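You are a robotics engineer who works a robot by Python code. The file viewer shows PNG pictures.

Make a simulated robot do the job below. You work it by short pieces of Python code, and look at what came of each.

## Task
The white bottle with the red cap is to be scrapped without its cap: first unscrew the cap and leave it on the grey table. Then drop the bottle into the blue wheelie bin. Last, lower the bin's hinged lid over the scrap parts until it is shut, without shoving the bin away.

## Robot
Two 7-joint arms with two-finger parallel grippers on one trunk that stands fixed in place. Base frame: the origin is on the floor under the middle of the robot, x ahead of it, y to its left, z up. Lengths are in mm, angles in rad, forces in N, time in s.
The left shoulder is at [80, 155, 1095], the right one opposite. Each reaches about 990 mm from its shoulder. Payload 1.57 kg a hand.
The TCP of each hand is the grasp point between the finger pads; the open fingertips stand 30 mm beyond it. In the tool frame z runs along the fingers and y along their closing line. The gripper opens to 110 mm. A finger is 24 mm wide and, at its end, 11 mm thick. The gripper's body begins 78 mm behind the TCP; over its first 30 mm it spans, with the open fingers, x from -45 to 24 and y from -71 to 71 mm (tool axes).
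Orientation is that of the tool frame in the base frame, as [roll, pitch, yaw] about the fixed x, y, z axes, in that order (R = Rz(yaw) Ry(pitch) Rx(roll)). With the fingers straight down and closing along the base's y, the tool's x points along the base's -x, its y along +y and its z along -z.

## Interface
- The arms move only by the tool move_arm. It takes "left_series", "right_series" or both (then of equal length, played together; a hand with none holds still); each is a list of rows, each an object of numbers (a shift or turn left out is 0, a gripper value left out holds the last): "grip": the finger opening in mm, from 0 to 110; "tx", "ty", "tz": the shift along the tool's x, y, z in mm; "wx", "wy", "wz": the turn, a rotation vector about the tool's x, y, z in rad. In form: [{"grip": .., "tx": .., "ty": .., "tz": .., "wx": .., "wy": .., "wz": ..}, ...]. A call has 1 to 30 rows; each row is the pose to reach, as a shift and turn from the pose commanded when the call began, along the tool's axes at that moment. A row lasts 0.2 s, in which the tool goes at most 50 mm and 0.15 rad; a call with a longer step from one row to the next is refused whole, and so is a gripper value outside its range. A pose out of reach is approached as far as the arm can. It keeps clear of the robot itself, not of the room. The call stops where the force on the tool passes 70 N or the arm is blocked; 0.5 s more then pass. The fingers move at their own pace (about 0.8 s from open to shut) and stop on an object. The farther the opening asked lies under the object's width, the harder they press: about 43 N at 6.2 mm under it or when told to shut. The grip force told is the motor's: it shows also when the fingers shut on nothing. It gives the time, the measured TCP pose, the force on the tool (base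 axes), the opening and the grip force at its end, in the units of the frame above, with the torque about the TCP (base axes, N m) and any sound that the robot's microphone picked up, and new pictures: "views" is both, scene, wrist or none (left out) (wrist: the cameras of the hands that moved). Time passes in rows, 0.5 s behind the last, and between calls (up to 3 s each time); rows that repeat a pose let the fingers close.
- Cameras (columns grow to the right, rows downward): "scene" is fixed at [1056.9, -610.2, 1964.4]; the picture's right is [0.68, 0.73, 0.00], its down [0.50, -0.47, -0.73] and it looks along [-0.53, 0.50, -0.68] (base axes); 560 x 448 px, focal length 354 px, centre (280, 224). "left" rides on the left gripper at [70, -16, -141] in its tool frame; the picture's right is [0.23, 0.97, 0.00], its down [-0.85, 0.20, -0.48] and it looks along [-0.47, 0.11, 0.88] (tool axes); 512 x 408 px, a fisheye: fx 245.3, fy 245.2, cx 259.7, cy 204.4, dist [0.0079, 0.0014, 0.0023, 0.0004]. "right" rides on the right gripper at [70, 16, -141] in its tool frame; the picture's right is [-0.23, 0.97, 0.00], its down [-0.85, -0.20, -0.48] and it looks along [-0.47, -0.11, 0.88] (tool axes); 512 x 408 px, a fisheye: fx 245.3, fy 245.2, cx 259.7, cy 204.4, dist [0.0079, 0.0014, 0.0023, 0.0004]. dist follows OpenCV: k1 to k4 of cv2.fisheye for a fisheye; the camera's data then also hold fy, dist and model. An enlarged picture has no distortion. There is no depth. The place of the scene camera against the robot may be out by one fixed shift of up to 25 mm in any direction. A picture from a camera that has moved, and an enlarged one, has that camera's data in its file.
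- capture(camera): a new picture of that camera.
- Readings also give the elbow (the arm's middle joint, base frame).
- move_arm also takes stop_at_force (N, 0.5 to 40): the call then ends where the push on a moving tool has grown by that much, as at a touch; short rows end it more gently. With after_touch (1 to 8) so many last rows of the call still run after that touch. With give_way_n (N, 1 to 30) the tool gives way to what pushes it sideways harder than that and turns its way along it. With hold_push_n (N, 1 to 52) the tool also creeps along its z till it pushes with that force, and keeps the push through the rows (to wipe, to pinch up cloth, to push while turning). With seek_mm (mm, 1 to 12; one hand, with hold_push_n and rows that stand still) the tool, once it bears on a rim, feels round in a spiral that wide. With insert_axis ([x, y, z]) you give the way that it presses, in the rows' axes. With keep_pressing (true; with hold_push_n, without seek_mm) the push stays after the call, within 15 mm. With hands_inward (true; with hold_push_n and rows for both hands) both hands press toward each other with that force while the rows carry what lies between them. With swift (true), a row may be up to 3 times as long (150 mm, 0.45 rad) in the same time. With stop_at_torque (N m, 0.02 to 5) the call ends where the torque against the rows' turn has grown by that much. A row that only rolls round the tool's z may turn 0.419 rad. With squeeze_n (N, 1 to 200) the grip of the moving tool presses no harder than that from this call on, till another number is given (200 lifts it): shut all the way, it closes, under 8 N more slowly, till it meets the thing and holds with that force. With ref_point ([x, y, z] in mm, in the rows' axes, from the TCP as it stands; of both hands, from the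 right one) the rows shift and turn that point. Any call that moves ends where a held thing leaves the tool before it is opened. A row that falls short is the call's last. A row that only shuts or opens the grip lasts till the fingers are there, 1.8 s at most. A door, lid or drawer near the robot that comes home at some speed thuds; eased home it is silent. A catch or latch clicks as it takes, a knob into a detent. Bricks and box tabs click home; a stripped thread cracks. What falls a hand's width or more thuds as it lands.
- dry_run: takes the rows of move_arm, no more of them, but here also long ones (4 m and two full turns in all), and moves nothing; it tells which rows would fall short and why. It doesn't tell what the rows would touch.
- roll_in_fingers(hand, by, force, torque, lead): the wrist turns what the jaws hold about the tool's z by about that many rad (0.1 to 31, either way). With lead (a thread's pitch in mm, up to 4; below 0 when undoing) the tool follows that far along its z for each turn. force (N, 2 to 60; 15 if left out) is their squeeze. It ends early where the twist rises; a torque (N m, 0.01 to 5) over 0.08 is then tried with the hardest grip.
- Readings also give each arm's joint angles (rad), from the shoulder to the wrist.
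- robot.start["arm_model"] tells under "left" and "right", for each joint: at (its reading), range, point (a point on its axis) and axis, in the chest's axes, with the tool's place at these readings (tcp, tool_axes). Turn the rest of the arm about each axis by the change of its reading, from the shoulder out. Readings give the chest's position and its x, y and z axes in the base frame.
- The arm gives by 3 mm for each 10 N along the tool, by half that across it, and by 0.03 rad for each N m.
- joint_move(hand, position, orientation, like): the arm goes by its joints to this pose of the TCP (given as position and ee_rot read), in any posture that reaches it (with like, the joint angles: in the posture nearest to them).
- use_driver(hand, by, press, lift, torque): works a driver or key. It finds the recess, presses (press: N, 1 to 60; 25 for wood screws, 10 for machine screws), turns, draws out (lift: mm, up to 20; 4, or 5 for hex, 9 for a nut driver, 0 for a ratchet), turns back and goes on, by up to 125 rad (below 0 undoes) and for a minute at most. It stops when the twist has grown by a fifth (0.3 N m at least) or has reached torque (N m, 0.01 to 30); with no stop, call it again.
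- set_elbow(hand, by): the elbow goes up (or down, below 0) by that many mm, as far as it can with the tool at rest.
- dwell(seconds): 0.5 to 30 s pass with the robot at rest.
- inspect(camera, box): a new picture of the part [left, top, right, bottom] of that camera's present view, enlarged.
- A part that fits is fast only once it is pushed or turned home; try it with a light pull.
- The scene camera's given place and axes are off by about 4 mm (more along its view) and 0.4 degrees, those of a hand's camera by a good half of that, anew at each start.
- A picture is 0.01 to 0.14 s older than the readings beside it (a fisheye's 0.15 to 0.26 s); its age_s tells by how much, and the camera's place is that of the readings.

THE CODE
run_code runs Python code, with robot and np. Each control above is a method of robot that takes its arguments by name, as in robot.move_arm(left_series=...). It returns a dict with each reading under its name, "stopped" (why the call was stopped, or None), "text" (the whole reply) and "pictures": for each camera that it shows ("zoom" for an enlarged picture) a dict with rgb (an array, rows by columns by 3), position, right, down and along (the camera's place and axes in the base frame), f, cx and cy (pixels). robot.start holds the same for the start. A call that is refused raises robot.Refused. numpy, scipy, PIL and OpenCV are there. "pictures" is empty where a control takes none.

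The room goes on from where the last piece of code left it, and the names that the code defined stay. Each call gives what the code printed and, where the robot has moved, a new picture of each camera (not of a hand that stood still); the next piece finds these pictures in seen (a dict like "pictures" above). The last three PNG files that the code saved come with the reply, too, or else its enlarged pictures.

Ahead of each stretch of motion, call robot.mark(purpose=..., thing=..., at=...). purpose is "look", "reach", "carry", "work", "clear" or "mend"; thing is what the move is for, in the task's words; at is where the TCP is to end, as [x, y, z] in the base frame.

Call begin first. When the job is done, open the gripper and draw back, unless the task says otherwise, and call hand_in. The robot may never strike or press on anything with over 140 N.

Request:
begin()

```text
The code runs in /workdir/runs/start0.
clock: 0.0
left_position: [493.7, 154.1, 1340.0]
left_ee_rot: [3.14, -0.003, 3.141]
left_contact_force: [0.3, -0.3, 0.0]
left_moment: [-0.02, 0.01, -0.02]
left_gripper_width: 110.0
left_grip_force: 0.0
left_joint angles: [-0.175, 0.113, 0.014, 1.285, -0.162, 1.772, 0.159]
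left_elbow: [160.7, 203.7, 1478.0]
right_position: [316.6, -530.1, 1338.9]
right_ee_rot: [-3.141, -0.002, -3.141]
right_contact_force: [-0.4, 0.0, 0.0]
right_moment: [-0.02, 0.03, 0.01]
right_gripper_width: 109.7
right_grip_force: 0.1
right_joint angles: [0.883, 0.052, -0.016, 1.176, -0.099, 1.785, -0.927]
right_elbow: [116.1, -262.7, 1475.8]
chest position: [82.5, 0.9, 1093.6]
chest axes: [[1.0, 0.0, -0.0023], [0.0, 1.0, 0.0007], [0.0023, -0.0007, 1.0]]
at 0 s; pictures: scene, right, left
```

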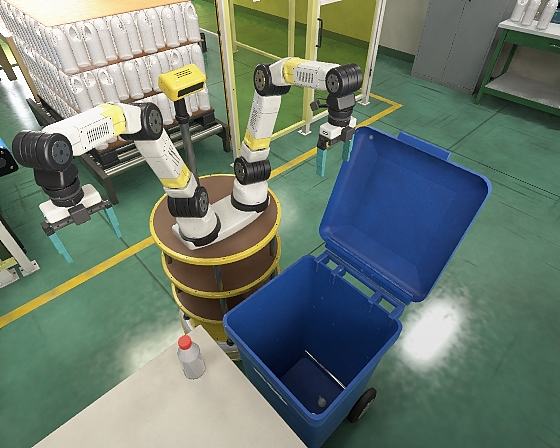

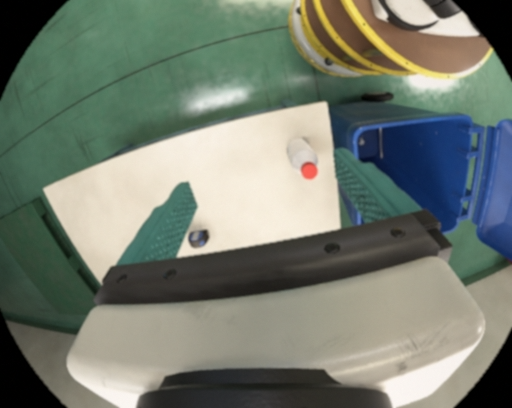

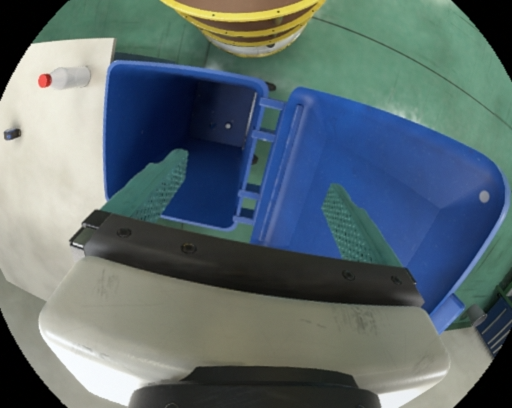

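```python
import json
from PIL import Image
s=robot.start
print(s.keys())
print(s['arm_model'])
for k,p in s['pictures'].items():
    print(k,{a:(b if a!='rgb' else b.shape) for a,b in p.items()})
z=robot.inspect(camera='scene',box=[150,310,240,400])
print({a:(b if a!='rgb' else b.shape) for a,b in z['pictures']['zoom'].items()})
Z1=z['pictures']['zoom']
Z2=robot.inspect(camera='scene',box=[200,110,510,448])['pictures']['zoom']
Z3=robot.inspect(camera='right',box=[260,110,350,200])['pictures']['zoom']
```

```text
dict_keys(['stopped', 'text', 'clock', 'left_position', 'left_ee_rot', 'left_contact_force', 'left_moment', 'left_gripper_width', 'left_grip_force', 'left_joint angles', 'left_elbow', 'right_position', 'right_ee_rot', 'right_contact_force', 'right_moment', 'right_gripper_width', 'right_grip_force', 'right_joint angles', 'right_elbow', 'chest position', 'chest axes', 'pictures', 'arm_model'])
{'left': {'at': [-0.17418, 0.1131, 0.01466, 1.28421, -0.16197, 1.77064, 0.15795], 'range': [[-2.25147, 2.25147], [-1.46608, 2.05949], [-2.56563, 2.56563], [0.03491, 2.56563], [-2.86234, 2.86234], [-2.00713, 2.00713], [-3.00197, 3.00197]], 'point': [[-2.1, 131.7, -147.9], [-2.5, 155.7, 0.2], [10.4, 172.1, 116.0], [77.9, 202.7, 383.1], [178.9, 192.8, 442.9], [407.7, 156.3, 490.6], [407.9, 156.2, 420.6]], 'axis': [[-0.0022, 0.16, 0.9871], [0.1736, 0.9722, -0.1571], [-0.109, -0.1396, -0.9842], [0.1879, 0.9693, -0.1583], [-0.9671, 0.1545, -0.202], [0.1579, 0.9875, -0.0005], [-0.0034, 0.001, 1.0]], 'slides': [False, False, False, False, False, False, False], 'tcp': [408.5, 156.1, 247.6], 'tool_axes': [[-1.0, 0.0005, -0.0034], [0.0005, 1.0, -0.001], [0.0034, -0.001, -1.0]]}, 'right': {'at': [0.88314, 0.05323, -0.01571, 1.17583, -0.09983, 1.78495, -0.92625], 'range': [[-2.25147, 2.25147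], [-1.46608, 2.05949], [-2.56563, 2.56563], [0.03491, 2.56563], [-2.86234, 2.86234], [-2.00713, 2.00713], [-3.00197, 3.00197]], 'point': [[-2.1, -130.5, -147.7], [-2.5, -154.3, 0.4], [1.2, -177.7, 115.6], [33.9, -261.7, 377.8], [91.0, -344.4, 439.2], [229.7, -529.1, 490.1], [229.9, -529.2, 420.1]], 'axis': [[0.0022, 0.1587, -0.9873], [0.7725, 0.6267, 0.1024], [0.0315, -0.199, 0.9795], [0.7823, 0.6148, 0.0997], [0.5863, -0.781, 0.2152], [0.7994, 0.6008, 0.0024], [0.0035, -0.0007, -1.0]], 'slides': [False, False, False, False, False, False, False], 'tcp': [230.5, -529.3, 247.1], 'tool_axes': [[-1.0, 0.0, -0.0035], [0.0, 1.0, -0.0007], [0.0035, -0.0007, -1.0]]}}
scene {'position': array([1056.9, -610.2, 1964.4]), 'right': array([0.6843, 0.7292, 0.    ]), 'down': array([ 0.4991, -0.4684, -0.7291]), 'along': array([-0.5316,  0.4989, -0.6844]), 'f': 354.3, 'cx': 280.0, 'cy': 224.0, 'age_s': 0.053, 'rgb': (448, 560, 3)}
right {'position': array([ 246.5, -514.6, 1481.8]), 'right': array([ 2.282e-01,  9.736e-01, -4.000e-04]), 'down': array([ 0.8554, -0.2003,  0.4777]), 'along': array([ 0.465 , -0.1092, -0.8785]), 'f': 245.3, 'cx': 259.7, 'cy': 204.4, 'fy': 245.2, 'dist': array([0.0079, 0.0014, 0.0023, 0.0004]), 'model': 'fisheye', 'age_s': 0.227, 'rgb': (408, 512, 3)}
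left {'position': array([ 423.8,  138.2, 1481.6]), 'right': array([-0.2255,  0.9743,  0.0018]), 'down': array([0.8564, 0.1973, 0.4771]), 'along': array([ 0.4645,  0.1091, -0.8789]), 'f': 245.3, 'cx': 259.7, 'cy': 204.4, 'fy': 245.2, 'dist': array([0.0079, 0.0014, 0.0023, 0.0004]), 'model': 'fisheye', 'age_s': 0.173, 'rgb': (408, 512, 3)}
{'position': array([1056.9, -610.2, 1964.4]), 'right': array([0.6843, 0.7292, 0.    ]), 'down': array([ 0.4991, -0.4684, -0.7291]), 'along': array([-0.5316,  0.4989, -0.6844]), 'f': 1763.8, 'cx': 703.1, 'cy': -428.1, 'age_s': 0.053, 'rgb': (448, 560, 3)}
at 0 s; pictures: 002_zoom.png, 003_zoom.png, 004_zoom.png
```

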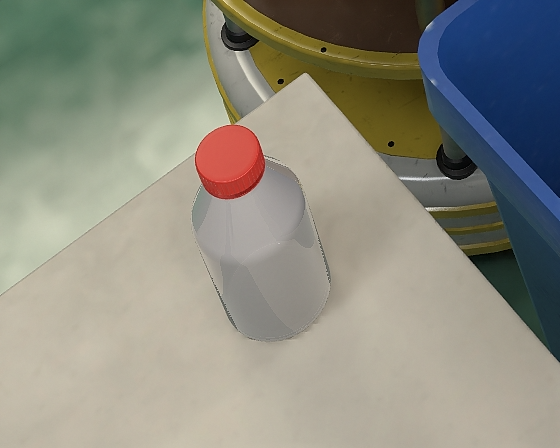

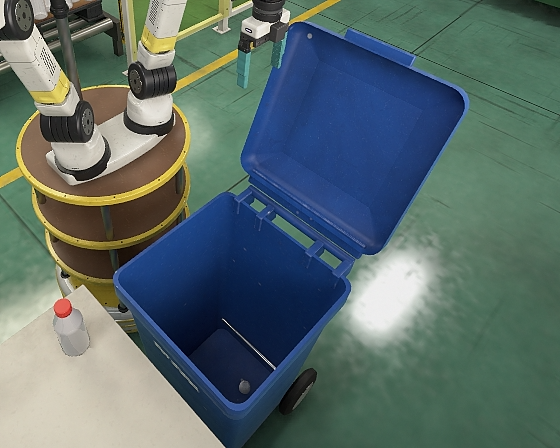

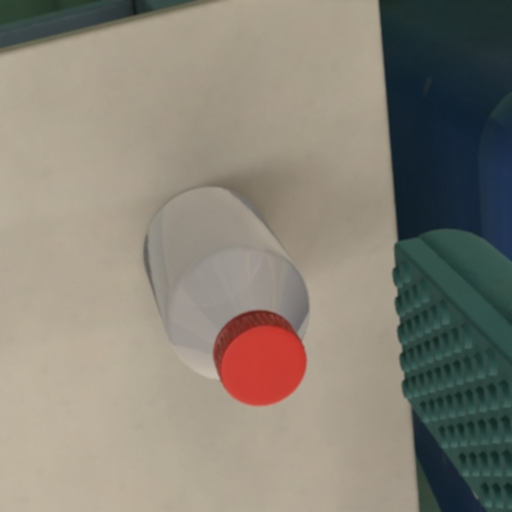

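```python
import cv2
from scipy.spatial.transform import Rotation as Rot
def ray(p,u,v):
    if p.get('model')=='fisheye':
        K=np.array([[p['f'],0,p['cx']],[0,p['fy'],p['cy']],[0,0,1.]])
        xd=(u-p['cx'])/p['f']; yd=(v-p['cy'])/p['fy']; td=np.hypot(xd,yd); k=p['dist']; t=td
        for i in range(20):
            t=td/(1+k[0]*t**2+k[1]*t**4+k[2]*t**6+k[3]*t**8)
        d=np.array([np.sin(t)*xd/td,np.sin(t)*yd/td,np.cos(t)])
    else:
        d=np.array([(u-p['cx'])/p['f'],(v-p['cy'])/p.get('fy',p['f']),1.])
    d=d[0]*np.array(p['right'])+d[1]*np.array(p['down'])+d[2]*np.array(p['along'])
    return np.array(p['position'],float),d/np.linalg.norm(d)
def proj(p,X):
    d=np.array(X,float)-p['position']; x,y,z=d@p['right'],d@p['down'],d@p['along']
    if p.get('model')=='fisheye':
        r=np.hypot(x,y); t=np.arctan2(r,z); k=p['dist']; td=t*(1+k[0]*t**2+k[1]*t**4+k[2]*t**6+k[3]*t**8)
        return np.array([p['cx']+p['f']*td*x/r,p['cy']+p['fy']*td*y/r]).T
    return np.array([p['cx']+p['f']*x/z,p['cy']+p.get('fy',p['f'])*y/z]).T
def tri(*obs):
    A=np.zeros((3,3));b=np.zeros(3);rs=[]
    for p,u,v in obs:
        o,d=ray(p,u,v); M=np.eye(3)-np.outer(d,d); A+=M; b+=M@o; rs.append((o,M))
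    X=np.linalg.solve(A,b)
    return X.round(1),[round(float(np.linalg.norm(M@(X-o))),1) for o,M in rs]
def onz(p,u,v,z):
    o,d=ray(p,u,v); return (o+d*(z-o[2])/d[2]).round(1)
P0=s['pictures']
Z4=robot.inspect(camera='left',box=[20,25,130,135])['pictures']['zoom']
Z5=robot.inspect(camera='left',box=[90,40,320,270])['pictures']['zoom']
Z6=robot.inspect(camera='left',box=[350,140,512,350])['pictures']['zoom']
for Z in (Z3,Z4,Z5,Z6): print({a:(b if a!='rgb' else b.shape) for a,b in Z.items()})
```

```text
{'position': array([ 246.5, -514.6, 1481.8]), 'right': array([ 2.282e-01,  9.736e-01, -4.000e-04]), 'down': array([ 0.8554, -0.2003,  0.4777]), 'along': array([ 0.465 , -0.1092, -0.8785]), 'f': 1257.9, 'cx': -0.2, 'cy': 534.1, 'age_s': 0.227, 'rgb': (512, 512, 3)}
{'position': array([ 423.8,  138.2, 1481.6]), 'right': array([-0.2255,  0.9743,  0.0018]), 'down': array([0.8564, 0.1973, 0.4771]), 'along': array([ 0.4645,  0.1091, -0.8789]), 'f': 280.8, 'cx': 602.0, 'cy': 602.0, 'age_s': 0.173, 'rgb': (512, 512, 3)}
{'position': array([ 423.8,  138.2, 1481.6]), 'right': array([-0.2255,  0.9743,  0.0018]), 'down': array([0.8564, 0.1973, 0.4771]), 'along': array([ 0.4645,  0.1091, -0.8789]), 'f': 391.3, 'cx': 395.7, 'cy': 383.5, 'age_s': 0.173, 'rgb': (512, 512, 3)}
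{'position': array([ 423.8,  138.2, 1481.6]), 'right': array([-0.2255,  0.9743,  0.0018]), 'down': array([0.8564, 0.1973, 0.4771]), 'along': array([ 0.4645,  0.1091, -0.8789]), 'f': 199.0, 'cx': 85.1, 'cy': 85.1, 'age_s': 0.173, 'rgb': (512, 512, 3)}
at 0 s; pictures: 005_zoom.png, 006_zoom.png, 007_zoom.png
```

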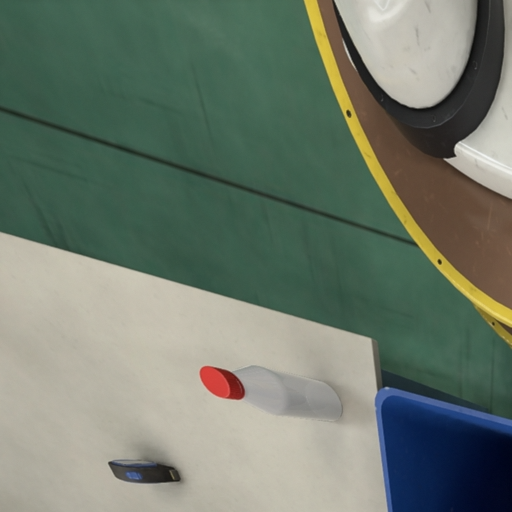

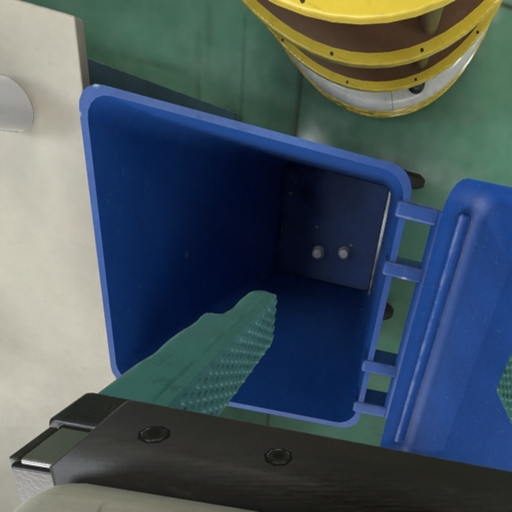

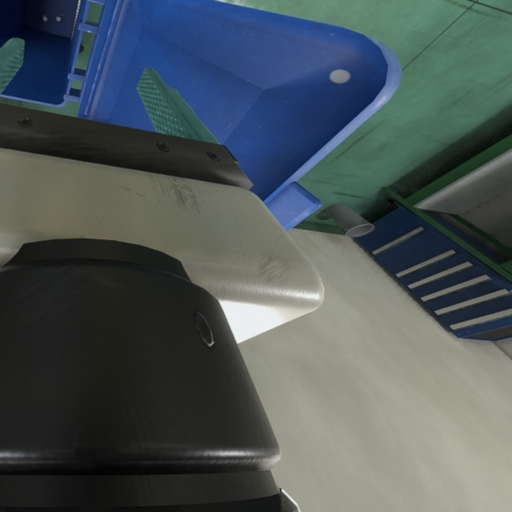

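```python
print('cap',tri((Z1,228,154),(Z3,262,366),(Z4,216,381)))
print('cap',tri((Z3,262,366),(Z4,216,381)))
print('cap',tri((Z1,228,154),(Z3,262,366)))
print('table corner',tri((Z1,306,73),(P0['right'],327,101),(Z4,372,338)))
print('table corner',tri((P0['right'],327,101),(Z4,372,338)))
print('dot',tri((Z2,309.5,36),(Z6,340,76)))
Z7=robot.inspect(camera='scene',box=[340,115,500,225])['pictures']['zoom']
Z8=robot.inspect(camera='scene',box=[295,220,435,340])['pictures']['zoom']
Z9=robot.inspect(camera='right',box=[330,90,512,280])['pictures']['zoom']
```

```text
cap (array([ 464. , -446.9,  958.1]), [6.5, 3.6, 5.7])
cap (array([ 468. , -446.5,  952.4]), [2.1, 2.1])
cap (array([ 463.4, -450. ,  968.4]), [1.0, 1.0])
table corner (array([ 335.4, -336.6,  769. ]), [7.7, 1.7, 6.6])
table corner (array([ 338.7, -335. ,  762.2]), [0.7, 0.7])
dot (array([ 450.3,  400.7, 1316.4]), [8.1, 8.1])
at 0 s; pictures: 008_zoom.png, 009_zoom.png, 010_zoom.png
```

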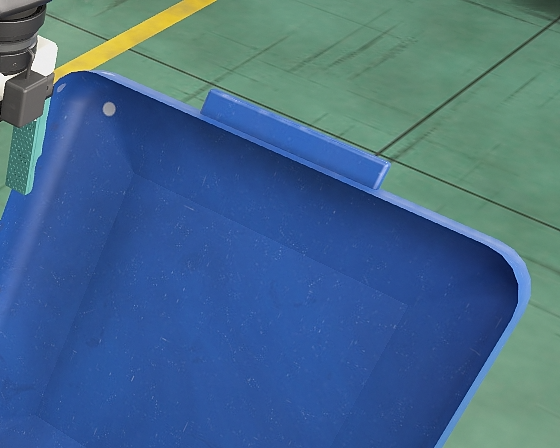

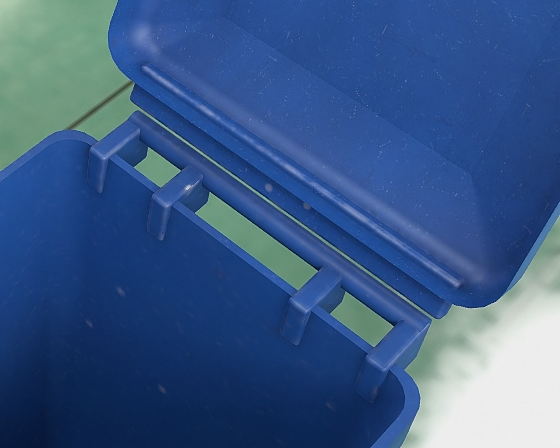

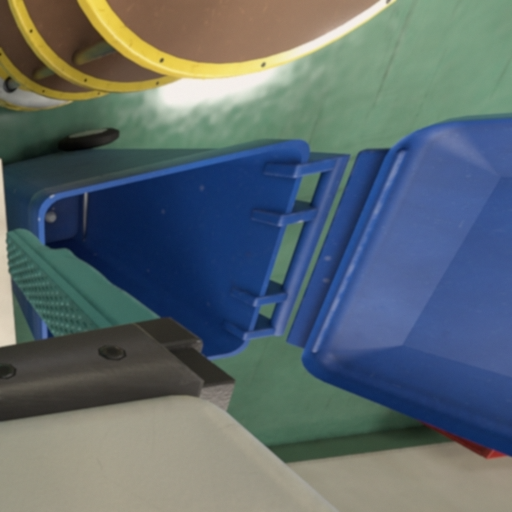

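```python
Z10=robot.inspect(camera='scene',box=[30,170,140,270])['pictures']['zoom']
Z11=robot.inspect(camera='scene',box=[290,100,390,190])['pictures']['zoom']
Z12=robot.inspect(camera='left',box=[190,70,360,250])['pictures']['zoom']
```

```text
at 0 s; pictures: 011_zoom.png, 012_zoom.png, 013_zoom.png
```

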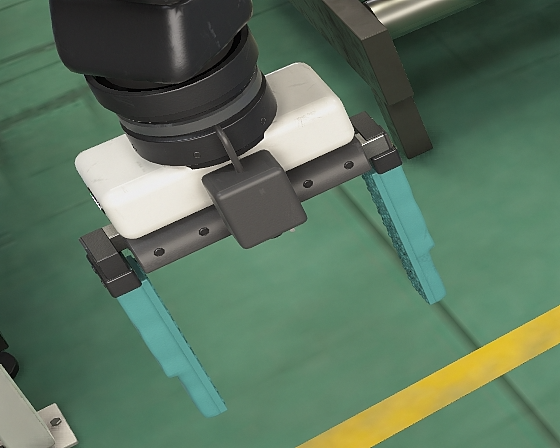

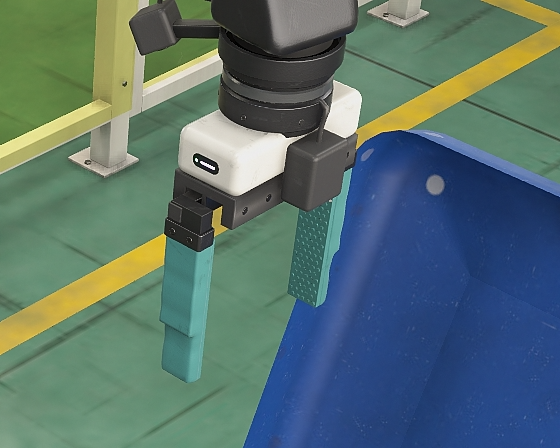

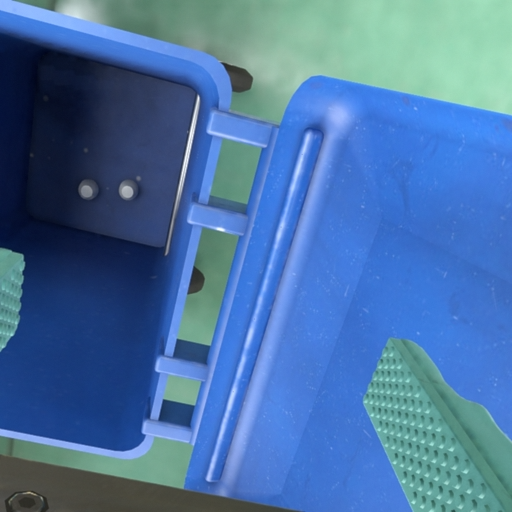

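```python
def Rm(rpy): return Rot.from_euler('xyz',rpy).as_matrix()
for side,Z in (('right',Z10),('left',Z11)):
    p=np.array(s[side+'_position']);R=Rm(s[side+'_ee_rot'])
    for loc in ([0,60.5,30],[0,-60.5,30],[70,16 if side=='right' else -16,-141],[0,0,-78],[0,0,-173]):
        print(side,loc,proj(Z,p+R@np.array(loc)).round(1))
```

```text
right [0, 60.5, 30] [450.5 316. ]
right [0, -60.5, 30] [236.2 426.8]
right [70, 16, -141] [204.8  53.5]
right [0, 0, -78] [273.6 226.6]
right [0, 0, -173] [196.8  77.5]
left [0, 60.5, 30] [310.2 327.3]
left [0, -60.5, 30] [186.4 402.6]
left [70, -16, -141] [172.1  85. ]
left [0, 0, -78] [269.  214.9]
left [0, 0, -173] [288.1  65.2]
at 0 s; pictures: none, as the robot has not moved
```

```python
from scipy.optimize import least_squares
def fix(p,x):
    q=dict(p); R=Rot.from_rotvec(x[3:6]).as_matrix()
    q['position']=np.array(p['position'])+x[:3]
    for k in('right','down','along'): q[k]=R@np.array(p[k])
    return q
known=[]
for side,Z,uvs in (('right',Z10,[(432,297),(212,409)]),('left',Z11,[(308,299),(183,374)])):
    p=np.array(s[side+'_position']);R=Rm(s[side+'_ee_rot'])
    for loc,uv in zip(([0,60.5,30],[0,-60.5,30]),uvs): known.append((Z,p+R@np.array(loc),uv))
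feats={'cap':[('s',Z1,228,154),('r',Z3,262,366),('l',Z4,216,381)],
'corner':[('s',Z1,306,73),('r',P0['right'],327,101),('l',Z4,372,338)],
'dot':[('s',Z7,109.5,109),('l',Z6,340,76)],
'bar0':[('s',Z8,146,68),('l',Z12,314,133),('r',Z9,402,153)],
'bar1':[('s',Z8,460,284),('l',Z12,213,480),('r',Z9,313,350)]}
def res(x):
    r=[]; c={'s':x[:6],'r':x[6:12],'l':x[12:18]}
    for Z,X,uv in known:
        o,d=ray(fix(Z,c['s']),*uv); r+=list(np.cross(X-o,d)/2)
    for i,(n,ob) in enumerate(feats.items()):
        X=x[18+3*i:21+3*i]
        for k,Z,u,v in ob:
            o,d=ray(fix(Z,c[k]),u,v); r+=list(np.cross(X-o,d)/1.5)
    r+=list(x[:3]/15)+list(x[3:6]/0.005)
    for k in 'rl': r+=list(c[k][:3]/2)+list(c[k][3:]/0.003)
    return np.array(r)
x0=np.concatenate([np.zeros(18)]+[tri(*[o[1:] for o in ob])[0] for ob in feats.values()])
sol=least_squares(res,x0,x_scale='jac'); x=sol.x
np.set_printoptions(suppress=True,precision=3,linewidth=150)
print(x[:18].reshape(3,6)); print(dict(zip(feats,x[18:].reshape(-1,3).round(1)))); print(sol.cost,np.abs(sol.fun).max())
CS,CR,CL=x[:6],x[6:12],x[12:18]
S=lambda Z:fix(Z,CS); RR=lambda Z:fix(Z,CR); LL=lambda Z:fix(Z,CL)
```

```text
[[ -3.85    2.488 -19.337  -0.001  -0.003  -0.005]
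 [ -1.027  -0.685  -0.824  -0.002   0.      0.002]
 [  0.16   -1.017   0.67   -0.002   0.001  -0.   ]]
{'cap': array([ 466.6, -448. ,  953.8]), 'corner': array([ 337.3, -337.9,  762.5]), 'dot': array([ 452. ,  414.9, 1297.4]), 'bar0': array([454.4, 240. , 904.4]), 'bar1': array([844.4, 240.5, 901.3])}
5.679541541887655 1.289103839084432
at 0 s; pictures: none, as the robot has not moved
```

```python
# hinge rod ends
print('hinge near',tri((S(Z8),139,118),(RR(Z9),343,158),(LL(Z12),274,128)))
print('hinge far',tri((S(Z8),424,325),(RR(Z9),277,332),(LL(Z12),191,440)))
# handle
print('handle near tip',tri((S(Z7),212,92),(LL(Z6),320,203)))
print('handle near root',tri((S(Z7),202,114),(LL(Z6),294,183)))
# rim
for z in (850,860,870):
  print(z,[onz(S(Z2),u,v,z) for u,v in ((114,275),(228,191),(351,285),(234,412))],[onz(LL(Z5),u,v,z) for u,v in ((83,90),(404,170),(352,425))])
print('bracket',tri((S(Z8),90,148),(LL(Z12),211,111),(RR(Z9),266,165)))
# bottle
for z in (762,):
  print([onz(S(Z1),u,v,z) for u,v in ((290,341),(330,290),(238,330))], onz(RR(Z3),195,187,z))
print('gadget',tri((RR(P0['right']),198,238),(LL(Z4),143,470)))
print('table',[onz(RR(P0['right']),u,v,762) for u,v in ((327,101),(43,188),(341,228),(100,278))],onz(S(P0['scene']),306,447,762))
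def overlay(Z,polys,name,scale=2):
    im=cv2.resize(np.ascontiguousarray(Z['rgb']),None,fx=scale,fy=scale,interpolation=cv2.INTER_CUBIC)
    for P in polys:
        uv=(np.array([proj(Z,X) for X in P])+0.5)*scale-0.5
        cv2.polylines(im,[np.round(uv*16).astype(np.int32)],False,(0,255,0),1,cv2.LINE_AA,4)
    Image.fromarray(im).save(name)
def circ(c,r,z): 
    t=np.linspace(0,2*np.pi,50); return np.c_[c[0]+r*np.cos(t),c[1]+r*np.sin(t),z+0*t]
c=(466.6,-448)
pl=[circ(c,20,953.8),circ(c,20,935),circ(c,36,762),circ(c,36,885)]
overlay(S(Z1),pl,'a.png');overlay(RR(Z3),pl,'b.png');overlay(LL(Z4),pl,'c.png')
```

```text
hinge near (array([463.5, 216.2, 848.6]), [5.5, 2.6, 4.9])
hinge far (array([831.6, 214.1, 846.2]), [4.0, 3.7, 4.3])
handle near tip (array([ 561.7,  405.3, 1365.4]), [0.3, 0.3])
handle near root (array([ 561.4,  397.1, 1345.3]), [0.3, 0.3])
850 [array([ 423. , -282.9,  850. ]), array([427.3, 154.9, 850. ]), array([872.2, 147.8, 850. ]), array([ 868. , -298.2,  850. ])] [array([ 424.2, -281.9,  850. ]), array([419. , 148.3, 850. ]), array([865.8, 152.1, 850. ])]
860 [array([ 428.7, -285.9,  860. ]), array([433.1, 147.9, 860. ]), array([873.9, 140.9, 860. ]), array([ 869.7, -301.1,  860. ])] [array([ 424.2, -275.3,  860. ]), array([419.1, 148.2, 860. ]), array([858.8, 151.8, 860. ])]
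870 [array([ 434.5, -288.9,  870. ]), array([438.8, 140.9, 870. ]), array([875.5, 134. , 870. ]), array([ 871.4, -303.9,  870. ])] [array([ 424.2, -268.6,  870. ]), array([419.2, 148. , 870. ]), array([851.8, 151.6, 870. ])]
bracket (array([456.5, 148.4, 816.4]), [19.1, 6.0, 18.9])
[array([ 497.9, -460.4,  762. ]), array([ 487.4, -421. ,  762. ]), array([ 467.7, -481.6,  762. ])] [ 433.1 -447.   762. ]
gadget (array([ 690.5, -844.1,  796.1]), [0.1, 0.1])
table [array([ 336.2, -336.8,  762. ]), array([  335.2, -1503.4,   762. ]), array([ 789. , -336.8,  762. ]), array([  855.7, -1482.9,   762. ])] [ 884.6 -342.2  762. ]
at 0 s; pictures: a.png, b.png, c.png
```

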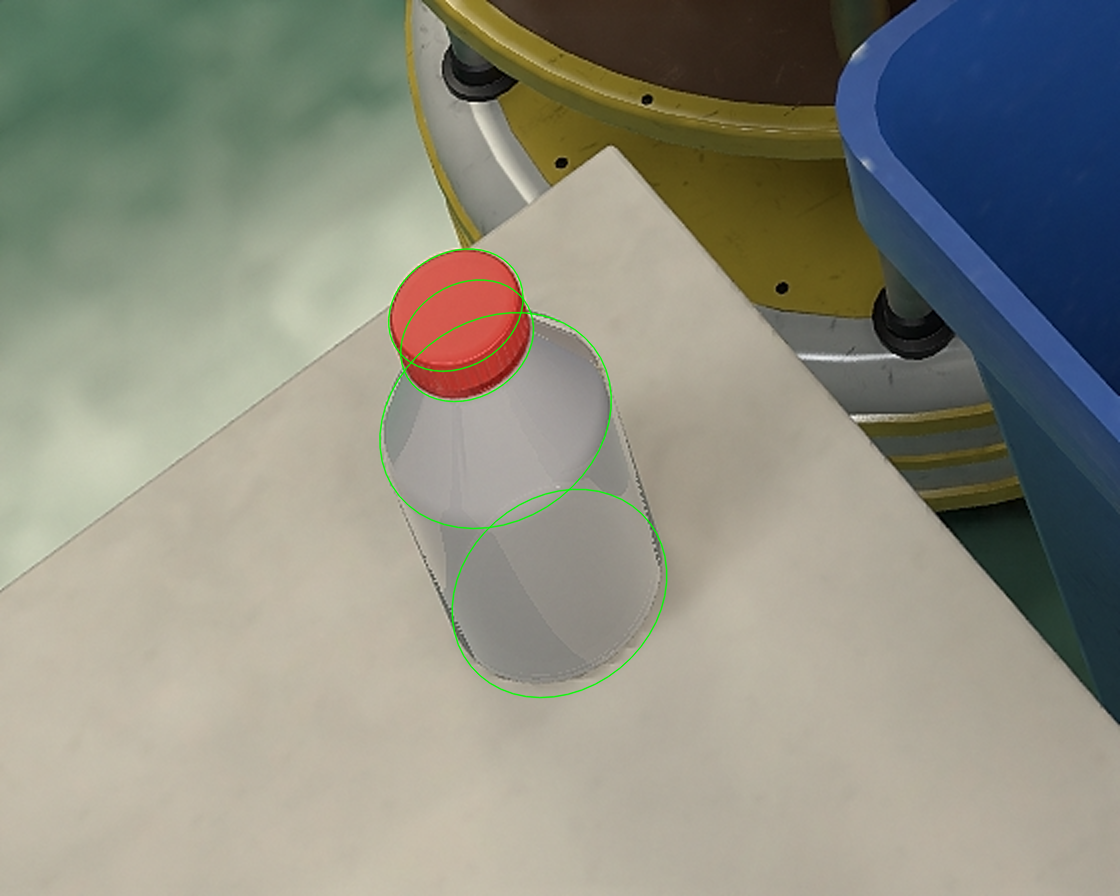

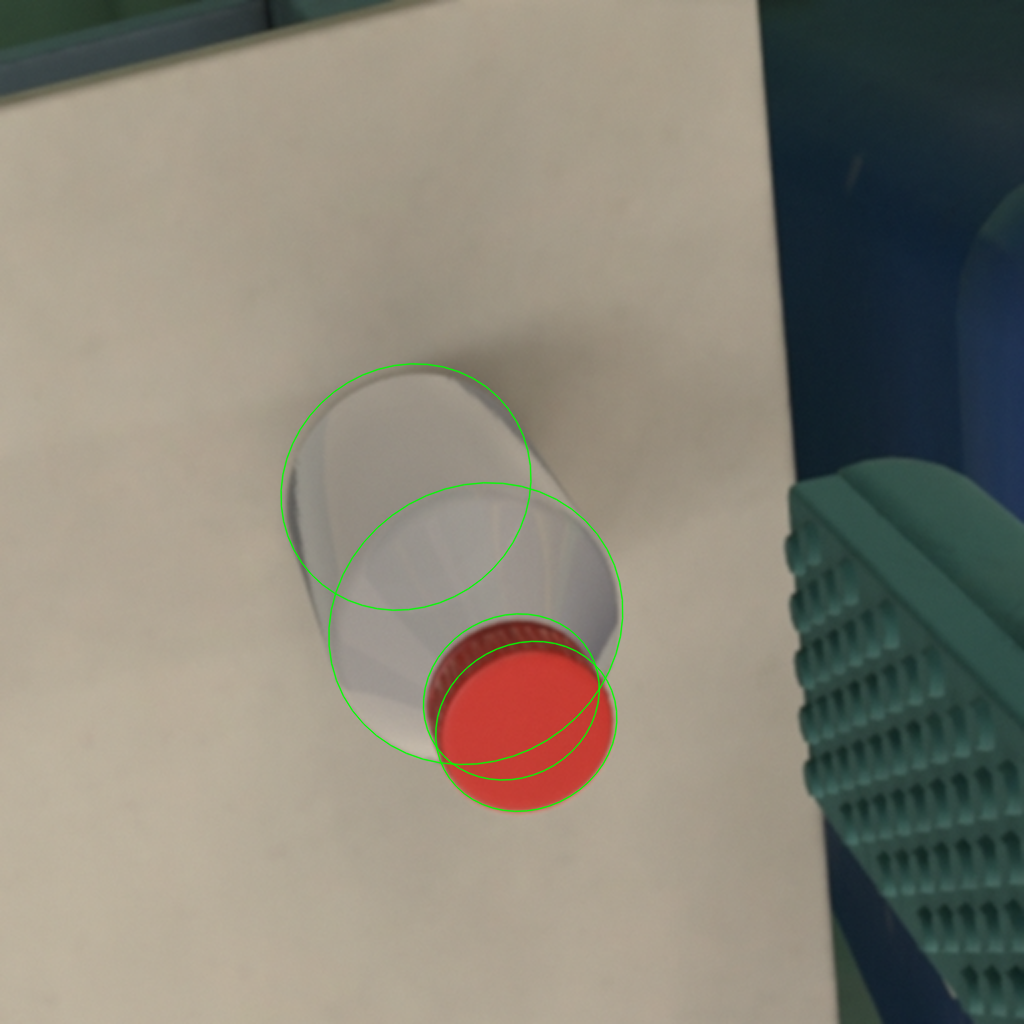

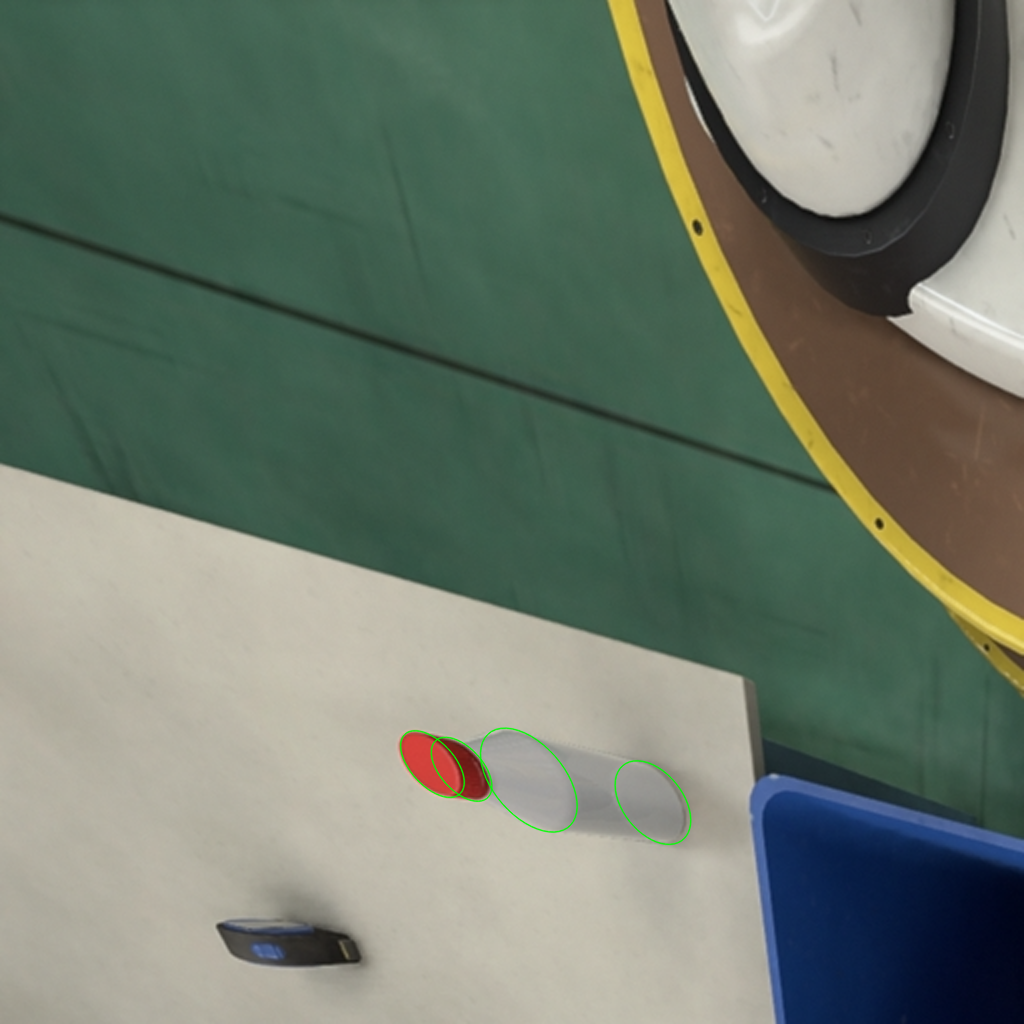

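```python
def boxp(x0,x1,y0,y1,z0,z1):
    a=[[x0,y0],[x1,y0],[x1,y1],[x0,y1],[x0,y0]]
    return [np.array([[*q,z0] for q in a]),np.array([[*q,z1] for q in a])]+[np.array([[*q,z0],[*q,z1]]) for q in a[:4]]
for side,Z,n in (('right',Z10,'a.png'),('left',Z11,'b.png')):
    p=np.array(s[side+'_position']);R=Rm(s[side+'_ee_rot'])
    pl=boxp(-60,-30,-18,18,-135,-100)+boxp(-24,24,-71,71,-108,-78)+boxp(-12,12,55,66,-78,30)
    overlay(S(Z),[p+P@R.T for P in pl],n)
AM=s['arm_model']; CP=np.array(s['chest position']); CA=np.array(s['chest axes']).T
def fk(side,q,pts=False):
    m=AM[side]; R=np.eye(3); t=np.zeros(3); P=[]
    for i in range(7):
        a=np.array(m['axis'][i]); a=a/np.linalg.norm(a); pt=np.array(m['point'][i])
        P.append(CP+CA@(R@pt+t))
        Ri=Rot.from_rotvec(a*(q[i]-m['at'][i])).as_matrix()
        t=R@(pt-Ri@pt)+t; R=R@Ri
    p=CP+CA@(R@np.array(m['tcp'])+t); Rt=CA@R@np.array(m['tool_axes']).T
    return (p,Rt,np.array(P)) if pts else (p,Rt)
for side in('left','right'):
    print(fk(side,s[side+'_joint angles'],True))
def ik(side,p,R,q0,w=0.5):
    rg=np.array(AM[side]['range']); q0=np.clip(q0,rg[:,0]+.011,rg[:,1]-.011)
    def f(q):
        a,b=fk(side,q); return np.r_[a-p,300*Rot.from_matrix(b@R.T).as_rotvec(),w*(q-q0)]
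    r=least_squares(f,q0,bounds=(rg[:,0]+.01,rg[:,1]-.01)); return r.x,np.linalg.norm(r.fun[:6])
```

```text
(array([ 491.1  ,  156.792, 1340.166]), array([[-1.   , -0.   , -0.001],
       [-0.   ,  1.   ,  0.   ],
       [ 0.001,  0.   , -1.   ]]), array([[  80.06 ,  132.704,  945.797],
       [  80.   ,  156.6  , 1093.915],
       [  93.153,  172.91 , 1209.699],
       [ 161.236,  203.299, 1476.676],
       [ 262.408,  193.317, 1536.171],
       [ 491.338,  156.713, 1583.168],
       [ 491.239,  156.693, 1513.168]]))
(array([ 313.427, -528.251, 1340.275]), array([[-1.   , -0.001,  0.002],
       [-0.001,  1.   , -0.   ],
       [-0.002, -0.   , -1.   ]]), array([[  80.06 , -129.497,  945.813],
       [  80.001, -153.4  , 1093.898],
       [  83.875, -176.771, 1209.098],
       [ 116.962, -260.712, 1471.269],
       [ 174.144, -343.419, 1532.585],
       [ 312.882, -528.148, 1583.277],
       [ 313.009, -528.22 , 1513.276]]))
at 0 s; pictures: a.png, b.png
```

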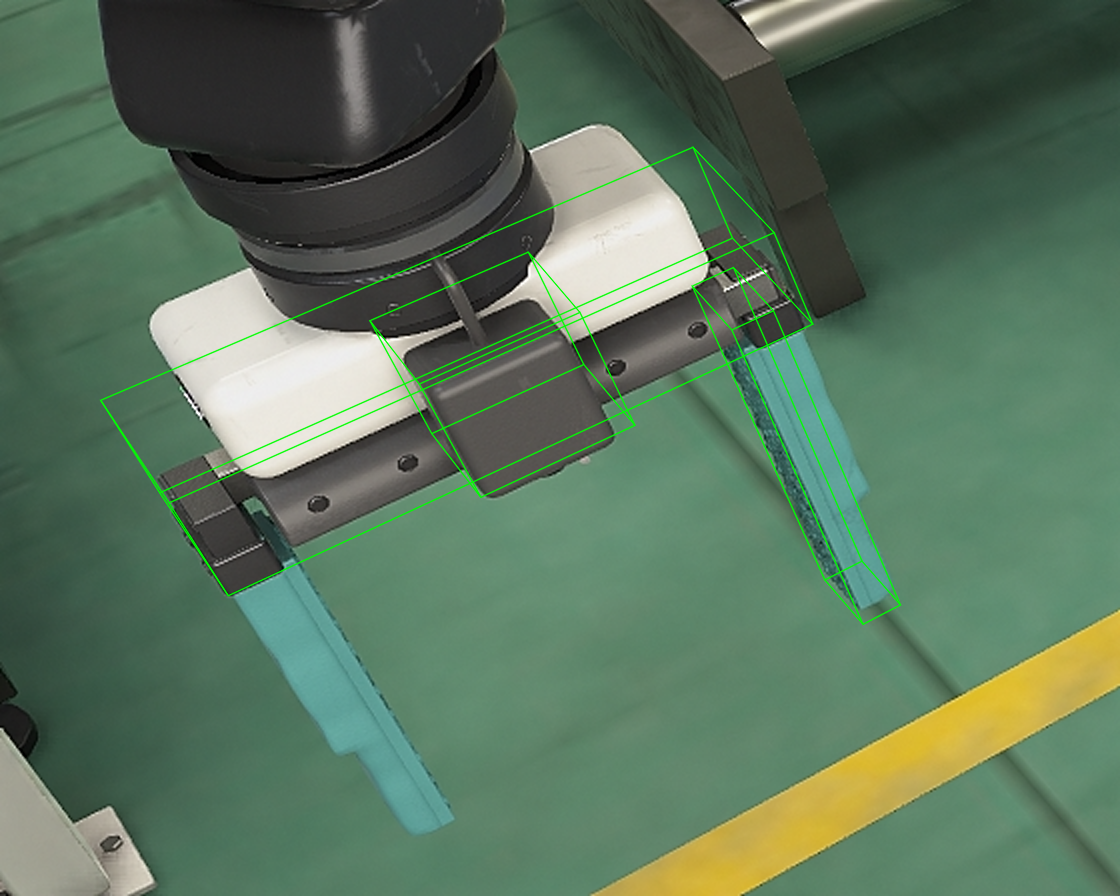

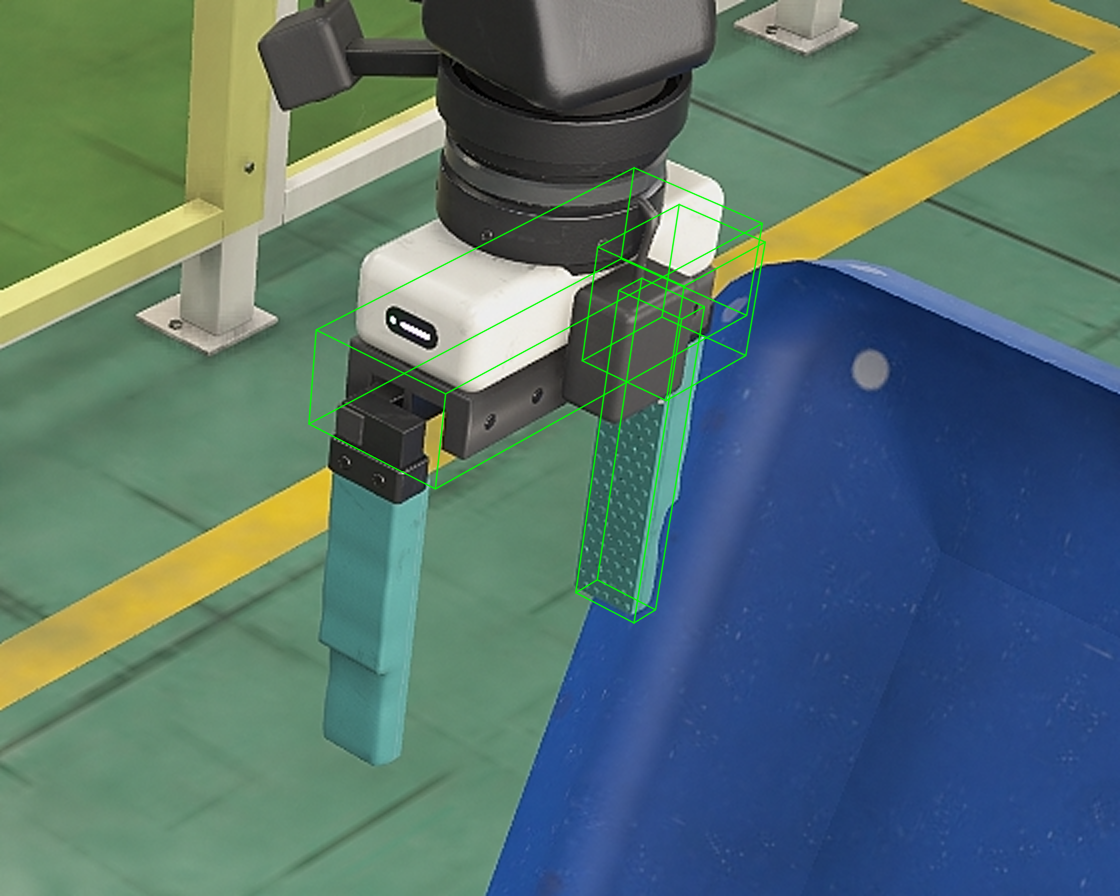

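```python
def Rside(az,pitch,up=False):
    az,pitch=np.radians([az,pitch])
    z=np.array([np.cos(az)*np.cos(pitch),np.sin(az)*np.cos(pitch),-np.sin(pitch)]); y=np.array([-np.sin(az),np.cos(az),0])
    if up: y=-y
    return np.c_[np.cross(y,z),y,z]
def Rdown(yaw): return Rside(yaw,90)
def segd(a,b,c,d):
    t=np.linspace(0,1,25)[:,None]; A=a+(b-a)*t; B=c+(d-c)*t
    return np.linalg.norm(A[:,None]-B[None],axis=2).min()
def armd(ql,qr):
    pl,_,Pl=fk('left',ql,True); pr,_,Pr=fk('right',qr,True)
    return min(segd(Pl[i],Pl[i+1],Pr[j],Pr[j+1]) for i in range(6) for j in range(6))
def follow(side,q,p1,R1,n=15):
    p0,R0=fk(side,q); rv=Rot.from_matrix(R1@R0.T).as_rotvec()
    for t in np.linspace(0,1,n+1)[1:]:
        q,e=ik(side,p0+(p1-p0)*t,Rot.from_rotvec(rv*t).as_matrix()@R0,q)
    return q,e
B=np.array([467,-448.])
qr,e=follow('right',s['right_joint angles'],np.r_[B,965],Rdown(0)); print(qr,e,fk('right',qr,True)[2][3])
for az,pt in ((-45,25),(-50,30),(-55,30),(-60,30),(-60,35),(-75,40)):
    R=Rside(az,pt); p=np.r_[B,850]
    q,e=follow('left',s['left_joint angles'],p,R)
    print(az,pt,q,round(e,1),'elbow',fk('left',q,True)[2][3].round(),'armd',round(armd(q,qr)),'cam',(p+R@[80,-18,-160]).round(),'corner',(p+R@[24,71,-78]).round())
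print([onz(S(Z2),u,v,900) for u,v in ((17,150),(190,135),(105,205),(100,85))])
import inspect as I
print([a for a in dir(robot) if not a.startswith('_')])
```

```text
[ 0.676  0.378  0.077  1.881 -0.223  0.804 -0.457] 0.0001103154560595923 [ 222.605 -318.235 1422.209]
-45 25 [-1.755  1.495 -0.906  1.789  0.032 -0.628  1.036] 0.0 elbow [  38. -229. 1162.] armd 54 cam [ 328. -334.  845.] corner [ 460. -341.  861.]
-50 30 [-1.57   1.308 -0.708  1.789 -0.087 -0.632  0.785] 0.0 elbow [ 105. -213. 1228.] armd 14 cam [ 338. -323.  861.] corner [ 470. -341.  868.]
-55 30 [-1.394  1.209 -0.516  1.797 -0.113 -0.685  0.527] 0.0 elbow [ 165. -191. 1259.] armd 44 cam [ 350. -312.  861.] corner [ 480. -342.  868.]
-60 30 [-1.194  1.14  -0.304  1.797 -0.174 -0.701  0.295] 0.0 elbow [ 228. -160. 1277.] armd 110 cam [ 362. -302.  861.] corner [ 489. -344.  868.]
-60 35 [-1.194  1.114 -0.305  1.769 -0.242 -0.566  0.35 ] 0.0 elbow [ 226. -155. 1286.] armd 112 cam [ 363. -304.  876.] corner [ 490. -345.  875.]
-75 40 [-0.678  1.095  0.27   1.688 -0.395 -0.281 -0.188] 0.0 elbow [ 358.  -54. 1276.] armd 221 cam [ 405. -285.  892.] corner [ 516. -357.  882.]
[array([-137.2, -247.1,  900. ]), array([195.9, 211.6, 900. ]), array([ 248.4, -177.5,  900. ]), array([-248.2,  161.2,  900. ])]
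['Refused', 'start']
at 0 s; pictures: none, as the robot has not moved
```

```python
for az,pt in ((-65,22),(-75,22),(-80,22),(-90,22),(-100,22)):
    R=Rside(az,pt,True); p=np.r_[B,858]
    q,e=follow('left',s['left_joint angles'],p,R)
    print(az,pt,q,round(e,1),'elbow',fk('left',q,True)[2][3].round(),'armd',round(armd(q,qr)),'cam',(p+R@[80,-18,-160]).round())
cur={h:(np.array(s[h+'_position']),Rm(s[h+'_ee_rot'])) for h in('left','right')}
last=s
def rows_of(h,poses,grips=None):
    p0,R0=cur[h]; out=[]
    for i,(p,R) in enumerate(poses):
        t=R0.T@(p-p0); w=Rot.from_matrix(R0.T@R).as_rotvec()
        r=dict(tx=float(t[0]),ty=float(t[1]),tz=float(t[2]),wx=float(w[0]),wy=float(w[1]),wz=float(w[2]))
        if grips is not None and grips[i] is not None: r['grip']=float(grips[i])
        out.append(r)
    return out
for az in (-80,-90):
    R=Rside(az,22,True); p=np.r_[B,858]
    d=robot.dry_run(left_series=rows_of('left',[(p-R[:,2]*110+[0,0,20],R),(p,R)]),right_series=rows_of('right',[(np.r_[B,1050],Rdown(0)),(np.r_[B,965],Rdown(0))]))
    print(d)
```

```text
-65 22 [-1.262  1.216 -0.459  1.815  2.852  0.955  0.464] 5.8 elbow [ 212. -179. 1253.] armd 86 cam [ 433. -333.  992.]
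-75 22 [-0.654  1.164  0.221  1.776  2.631  0.749 -0.136] 0.0 elbow [ 373.  -56. 1250.] armd 262 cam [ 454. -329.  992.]
-80 22 [-0.573  1.183  0.285  1.74   2.461  0.684 -0.105] 0.0 elbow [ 391.  -36. 1241.] armd 262 cam [ 464. -328.  992.]
-90 22 [-0.401  1.252  0.461  1.645  2.033  0.515  0.04 ] 0.0 elbow [ 426.    8. 1209.] armd 262 cam [ 485. -330.  992.]
-100 22 [-0.321  1.319  0.555  1.517  1.421  0.466  0.473] 0.0 elbow [ 442.   27. 1182.] armd 262 cam [ 505. -335.  992.]
{'stopped': None, 'text': 'every row is in reach', 'every row is in reach': '', 'pictures': {}}
{'stopped': None, 'text': 'every row is in reach', 'every row is in reach': '', 'pictures': {}}
at 0 s; pictures: scene
```

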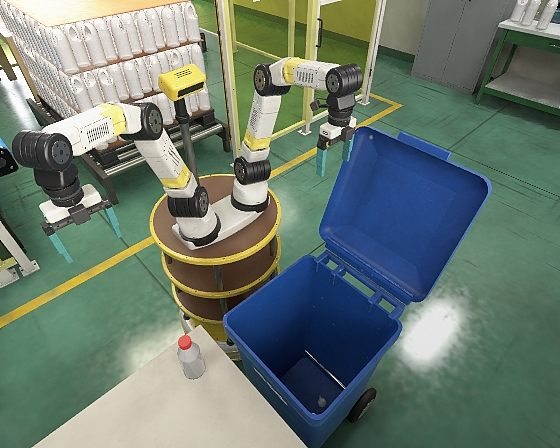

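```python
from scipy.interpolate import BSpline
def upd(r):
    global last
    last=r
    for h in('left','right'):
        if h+'_position' in r: cur[h]=(np.array(r[h+'_position'],float),Rm(r[h+'_ee_rot']))
def show(r,hs=('left','right')):
    print('stopped',r['stopped'],'clock',r.get('clock'))
    for h in hs: print(h,{k[len(h)+1:]:v for k,v in r.items() if k.startswith(h+'_')})
    ex={k:v for k,v in r.items() if not k.startswith(('left_','right_','chest')) and k not in('text','pictures','stopped','clock')}
    if ex: print(ex)
def bez(P,t):
    P=[np.array(p,float) for p in P]
    while len(P)>1: P=[a+(b-a)*t for a,b in zip(P[:-1],P[1:])]
    return P[0]
def curve(h,ctrl,R1=None,t0=0,t1=1):
    p0,R0=cur[h]; rv=np.zeros(3) if R1 is None else Rot.from_matrix(R1@R0.T).as_rotvec()
    return lambda t:(bez([p0]+list(ctrl),t),Rot.from_rotvec(rv*np.clip((t-t0)/(t1-t0),0,1)).as_matrix()@R0)
def timing(f,v=45,w=0.135,n=None,ramp=2.0):
    T=np.linspace(0,1,301); P=[f(t) for t in T]
    c=np.r_[0,np.cumsum([max(np.linalg.norm(a[0]-b[0])/v,Rot.from_matrix(a[1].T@b[1]).magnitude()/w,1e-9) for a,b in zip(P[:-1],P[1:])])]
    if n is None: n=int(np.ceil(c[-1]+ramp))
    k=np.arange(n)+0.5; sp=np.minimum(1,np.minimum(k,n-k)/ramp); u=np.cumsum(sp)/sp.sum()*c[-1]
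    return [f(t) for t in np.interp(u,c,T)]
def sim(h,poses):
    q=np.array(last[h+'_joint angles'])
    for p,R in poses:
        q,e=ik(h,p,R,q); P=fk(h,q,True)[2]; print(p.round(),q.round(2),round(e,1),'el',P[3].round(),'wr',P[5].round())
RL=Rside(-88,22,True); pg=np.r_[B,858]
pre=pg-RL[:,2]*105+[0,0,10]
fl=curve('left',[[480,-150,1100],pre],RL,0,0.95)
PLs=timing(fl); n=len(PLs)
PRs=timing(curve('right',[[467,-470,1250],np.r_[B,1050]],Rdown(-45)),n=n)
print(n); sim('left',PLs)
d=robot.dry_run(left_series=rows_of('left',PLs),right_series=rows_of('right',PRs)); print(d['text'])
if d['text']=='every row is in reach':
    robot.mark(purpose='reach',thing='white bottle and its red cap',at=[float(v) for v in pre])
    r=robot.move_arm(left_series=rows_of('left',PLs),right_series=rows_of('right',PRs,[None]*(n-6)+[70]*6)); upd(r); show(r)
```

```text
18
[ 493.  146. 1333.] [-0.18  0.13  0.02  1.29 -0.15  1.77  0.2 ] 0.0 el [ 166.  201. 1476.] wr [ 497.  149. 1576.]
[ 492.  120. 1313.] [-0.2   0.14  0.03  1.34 -0.09  1.73  0.3 ] 0.0 el [ 171.  198. 1475.] wr [ 505.  134. 1555.]
[ 491.   87. 1286.] [-0.22  0.16  0.03  1.41 -0.02  1.68  0.42] 0.0 el [ 178.  194. 1474.] wr [ 515.  115. 1526.]
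[ 489.   53. 1259.] [-0.23  0.19  0.04  1.47  0.06  1.62  0.54] 0.0 el [ 187.  190. 1472.] wr [ 524.   98. 1495.]
[ 487.   20. 1232.] [-0.25  0.21  0.05  1.53  0.14  1.54  0.64] 0.0 el [ 196.  185. 1469.] wr [ 530.   82. 1463.]
[ 486.  -14. 1205.] [-0.26  0.24  0.05  1.6   0.22  1.45  0.72] 0.0 el [ 207.  180. 1466.] wr [ 535.   66. 1429.]
[ 484.  -47. 1177.] [-0.27  0.28  0.06  1.66  0.31  1.35  0.78] 0.0 el [ 219.  174. 1462.] wr [ 538.   51. 1393.]
[ 482.  -80. 1149.] [-0.28  0.32  0.07  1.72  0.41  1.25  0.83] 0.0 el [ 232.  168. 1457.] wr [ 539.   36. 1355.]
[ 480. -113. 1121.] [-0.29  0.36  0.08  1.78  0.52  1.14  0.86] 0.0 el [ 247.  161. 1451.] wr [ 538.   21. 1316.]
[ 478. -145. 1094.] [-0.29  0.41  0.11  1.84  0.64  1.02  0.86] 0.0 el [ 264.  153. 1442.] wr [ 534.    6. 1275.]
[ 476. -177. 1066.] [-0.28  0.47  0.14  1.89  0.78  0.91  0.84] 0.0 el [ 283.  146. 1431.] wr [ 528.   -9. 1235.]
[ 474. -207. 1039.] [-0.27  0.54  0.19  1.93  0.94  0.8   0.78] 0.0 el [ 305.  139. 1417.] wr [ 519.  -25. 1193.]
[ 472. -237. 1013.] [-0.24  0.62  0.26  1.97  1.13  0.7   0.68] 0.0 el [ 330.  133. 1398.] wr [ 508.  -41. 1152.]
[ 470. -266.  987.] [-0.22  0.72  0.33  1.99  1.37  0.62  0.52] 0.0 el [ 356.  126. 1374.] wr [ 495.  -59. 1111.]
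[ 468. -294.  961.] [-0.23  0.81  0.36  2.01  1.66  0.6   0.32] 0.0 el [ 379.  112. 1347.] wr [ 480.  -78. 1071.]
[ 466. -321.  935.] [-0.28  0.91  0.34  2.01  1.94  0.65  0.13] 0.0 el [ 395.   87. 1320.] wr [ 464.  -98. 1031.]
[ 464. -343.  915.] [-0.33  0.98  0.34  1.97  2.05  0.68  0.06] 0.0 el [ 404.   66. 1299.] wr [ 456. -118. 1006.]
[ 464. -351.  907.] [-0.34  1.    0.33  1.95  2.07  0.68  0.05] 0.0 el [ 406.   58. 1292.] wr [ 456. -126.  998.]
every row is in reach
stopped None clock 4.8
left {'position': [465.0, -350.0, 911.2], 'ee_rot': [-3.132, -1.189, -1.542], 'contact_force': [0.4, 0.3, -0.1], 'moment': [0.01, -0.03, -0.03], 'gripper_width': 110.0, 'grip_force': 0.2, 'joint angles': [-0.264, 1.016, 0.422, 1.972, 2.086, 0.627, -0.03], 'elbow': [415.6, 76.5, 1286.6]}
right {'position': [466.8, -447.5, 1052.5], 'ee_rot': [-3.141, 0.0, 2.356], 'contact_force': [0.3, 0.6, 0.0], 'moment': [0.0, 0.01, 0.01], 'gripper_width': 70.3, 'grip_force': 0.0, 'joint angles': [0.609, 0.248, 0.026, 1.798, -0.164, 1.012, 0.283], 'elbow': [189.3, -289.6, 1450.5]}
{"left joints allow a turn about the tool's z of": [3.491, -4.189], "right joints allow a turn about the tool's z of": [2.793, -3.491]}
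at 5 s; pictures: scene, right, left
```

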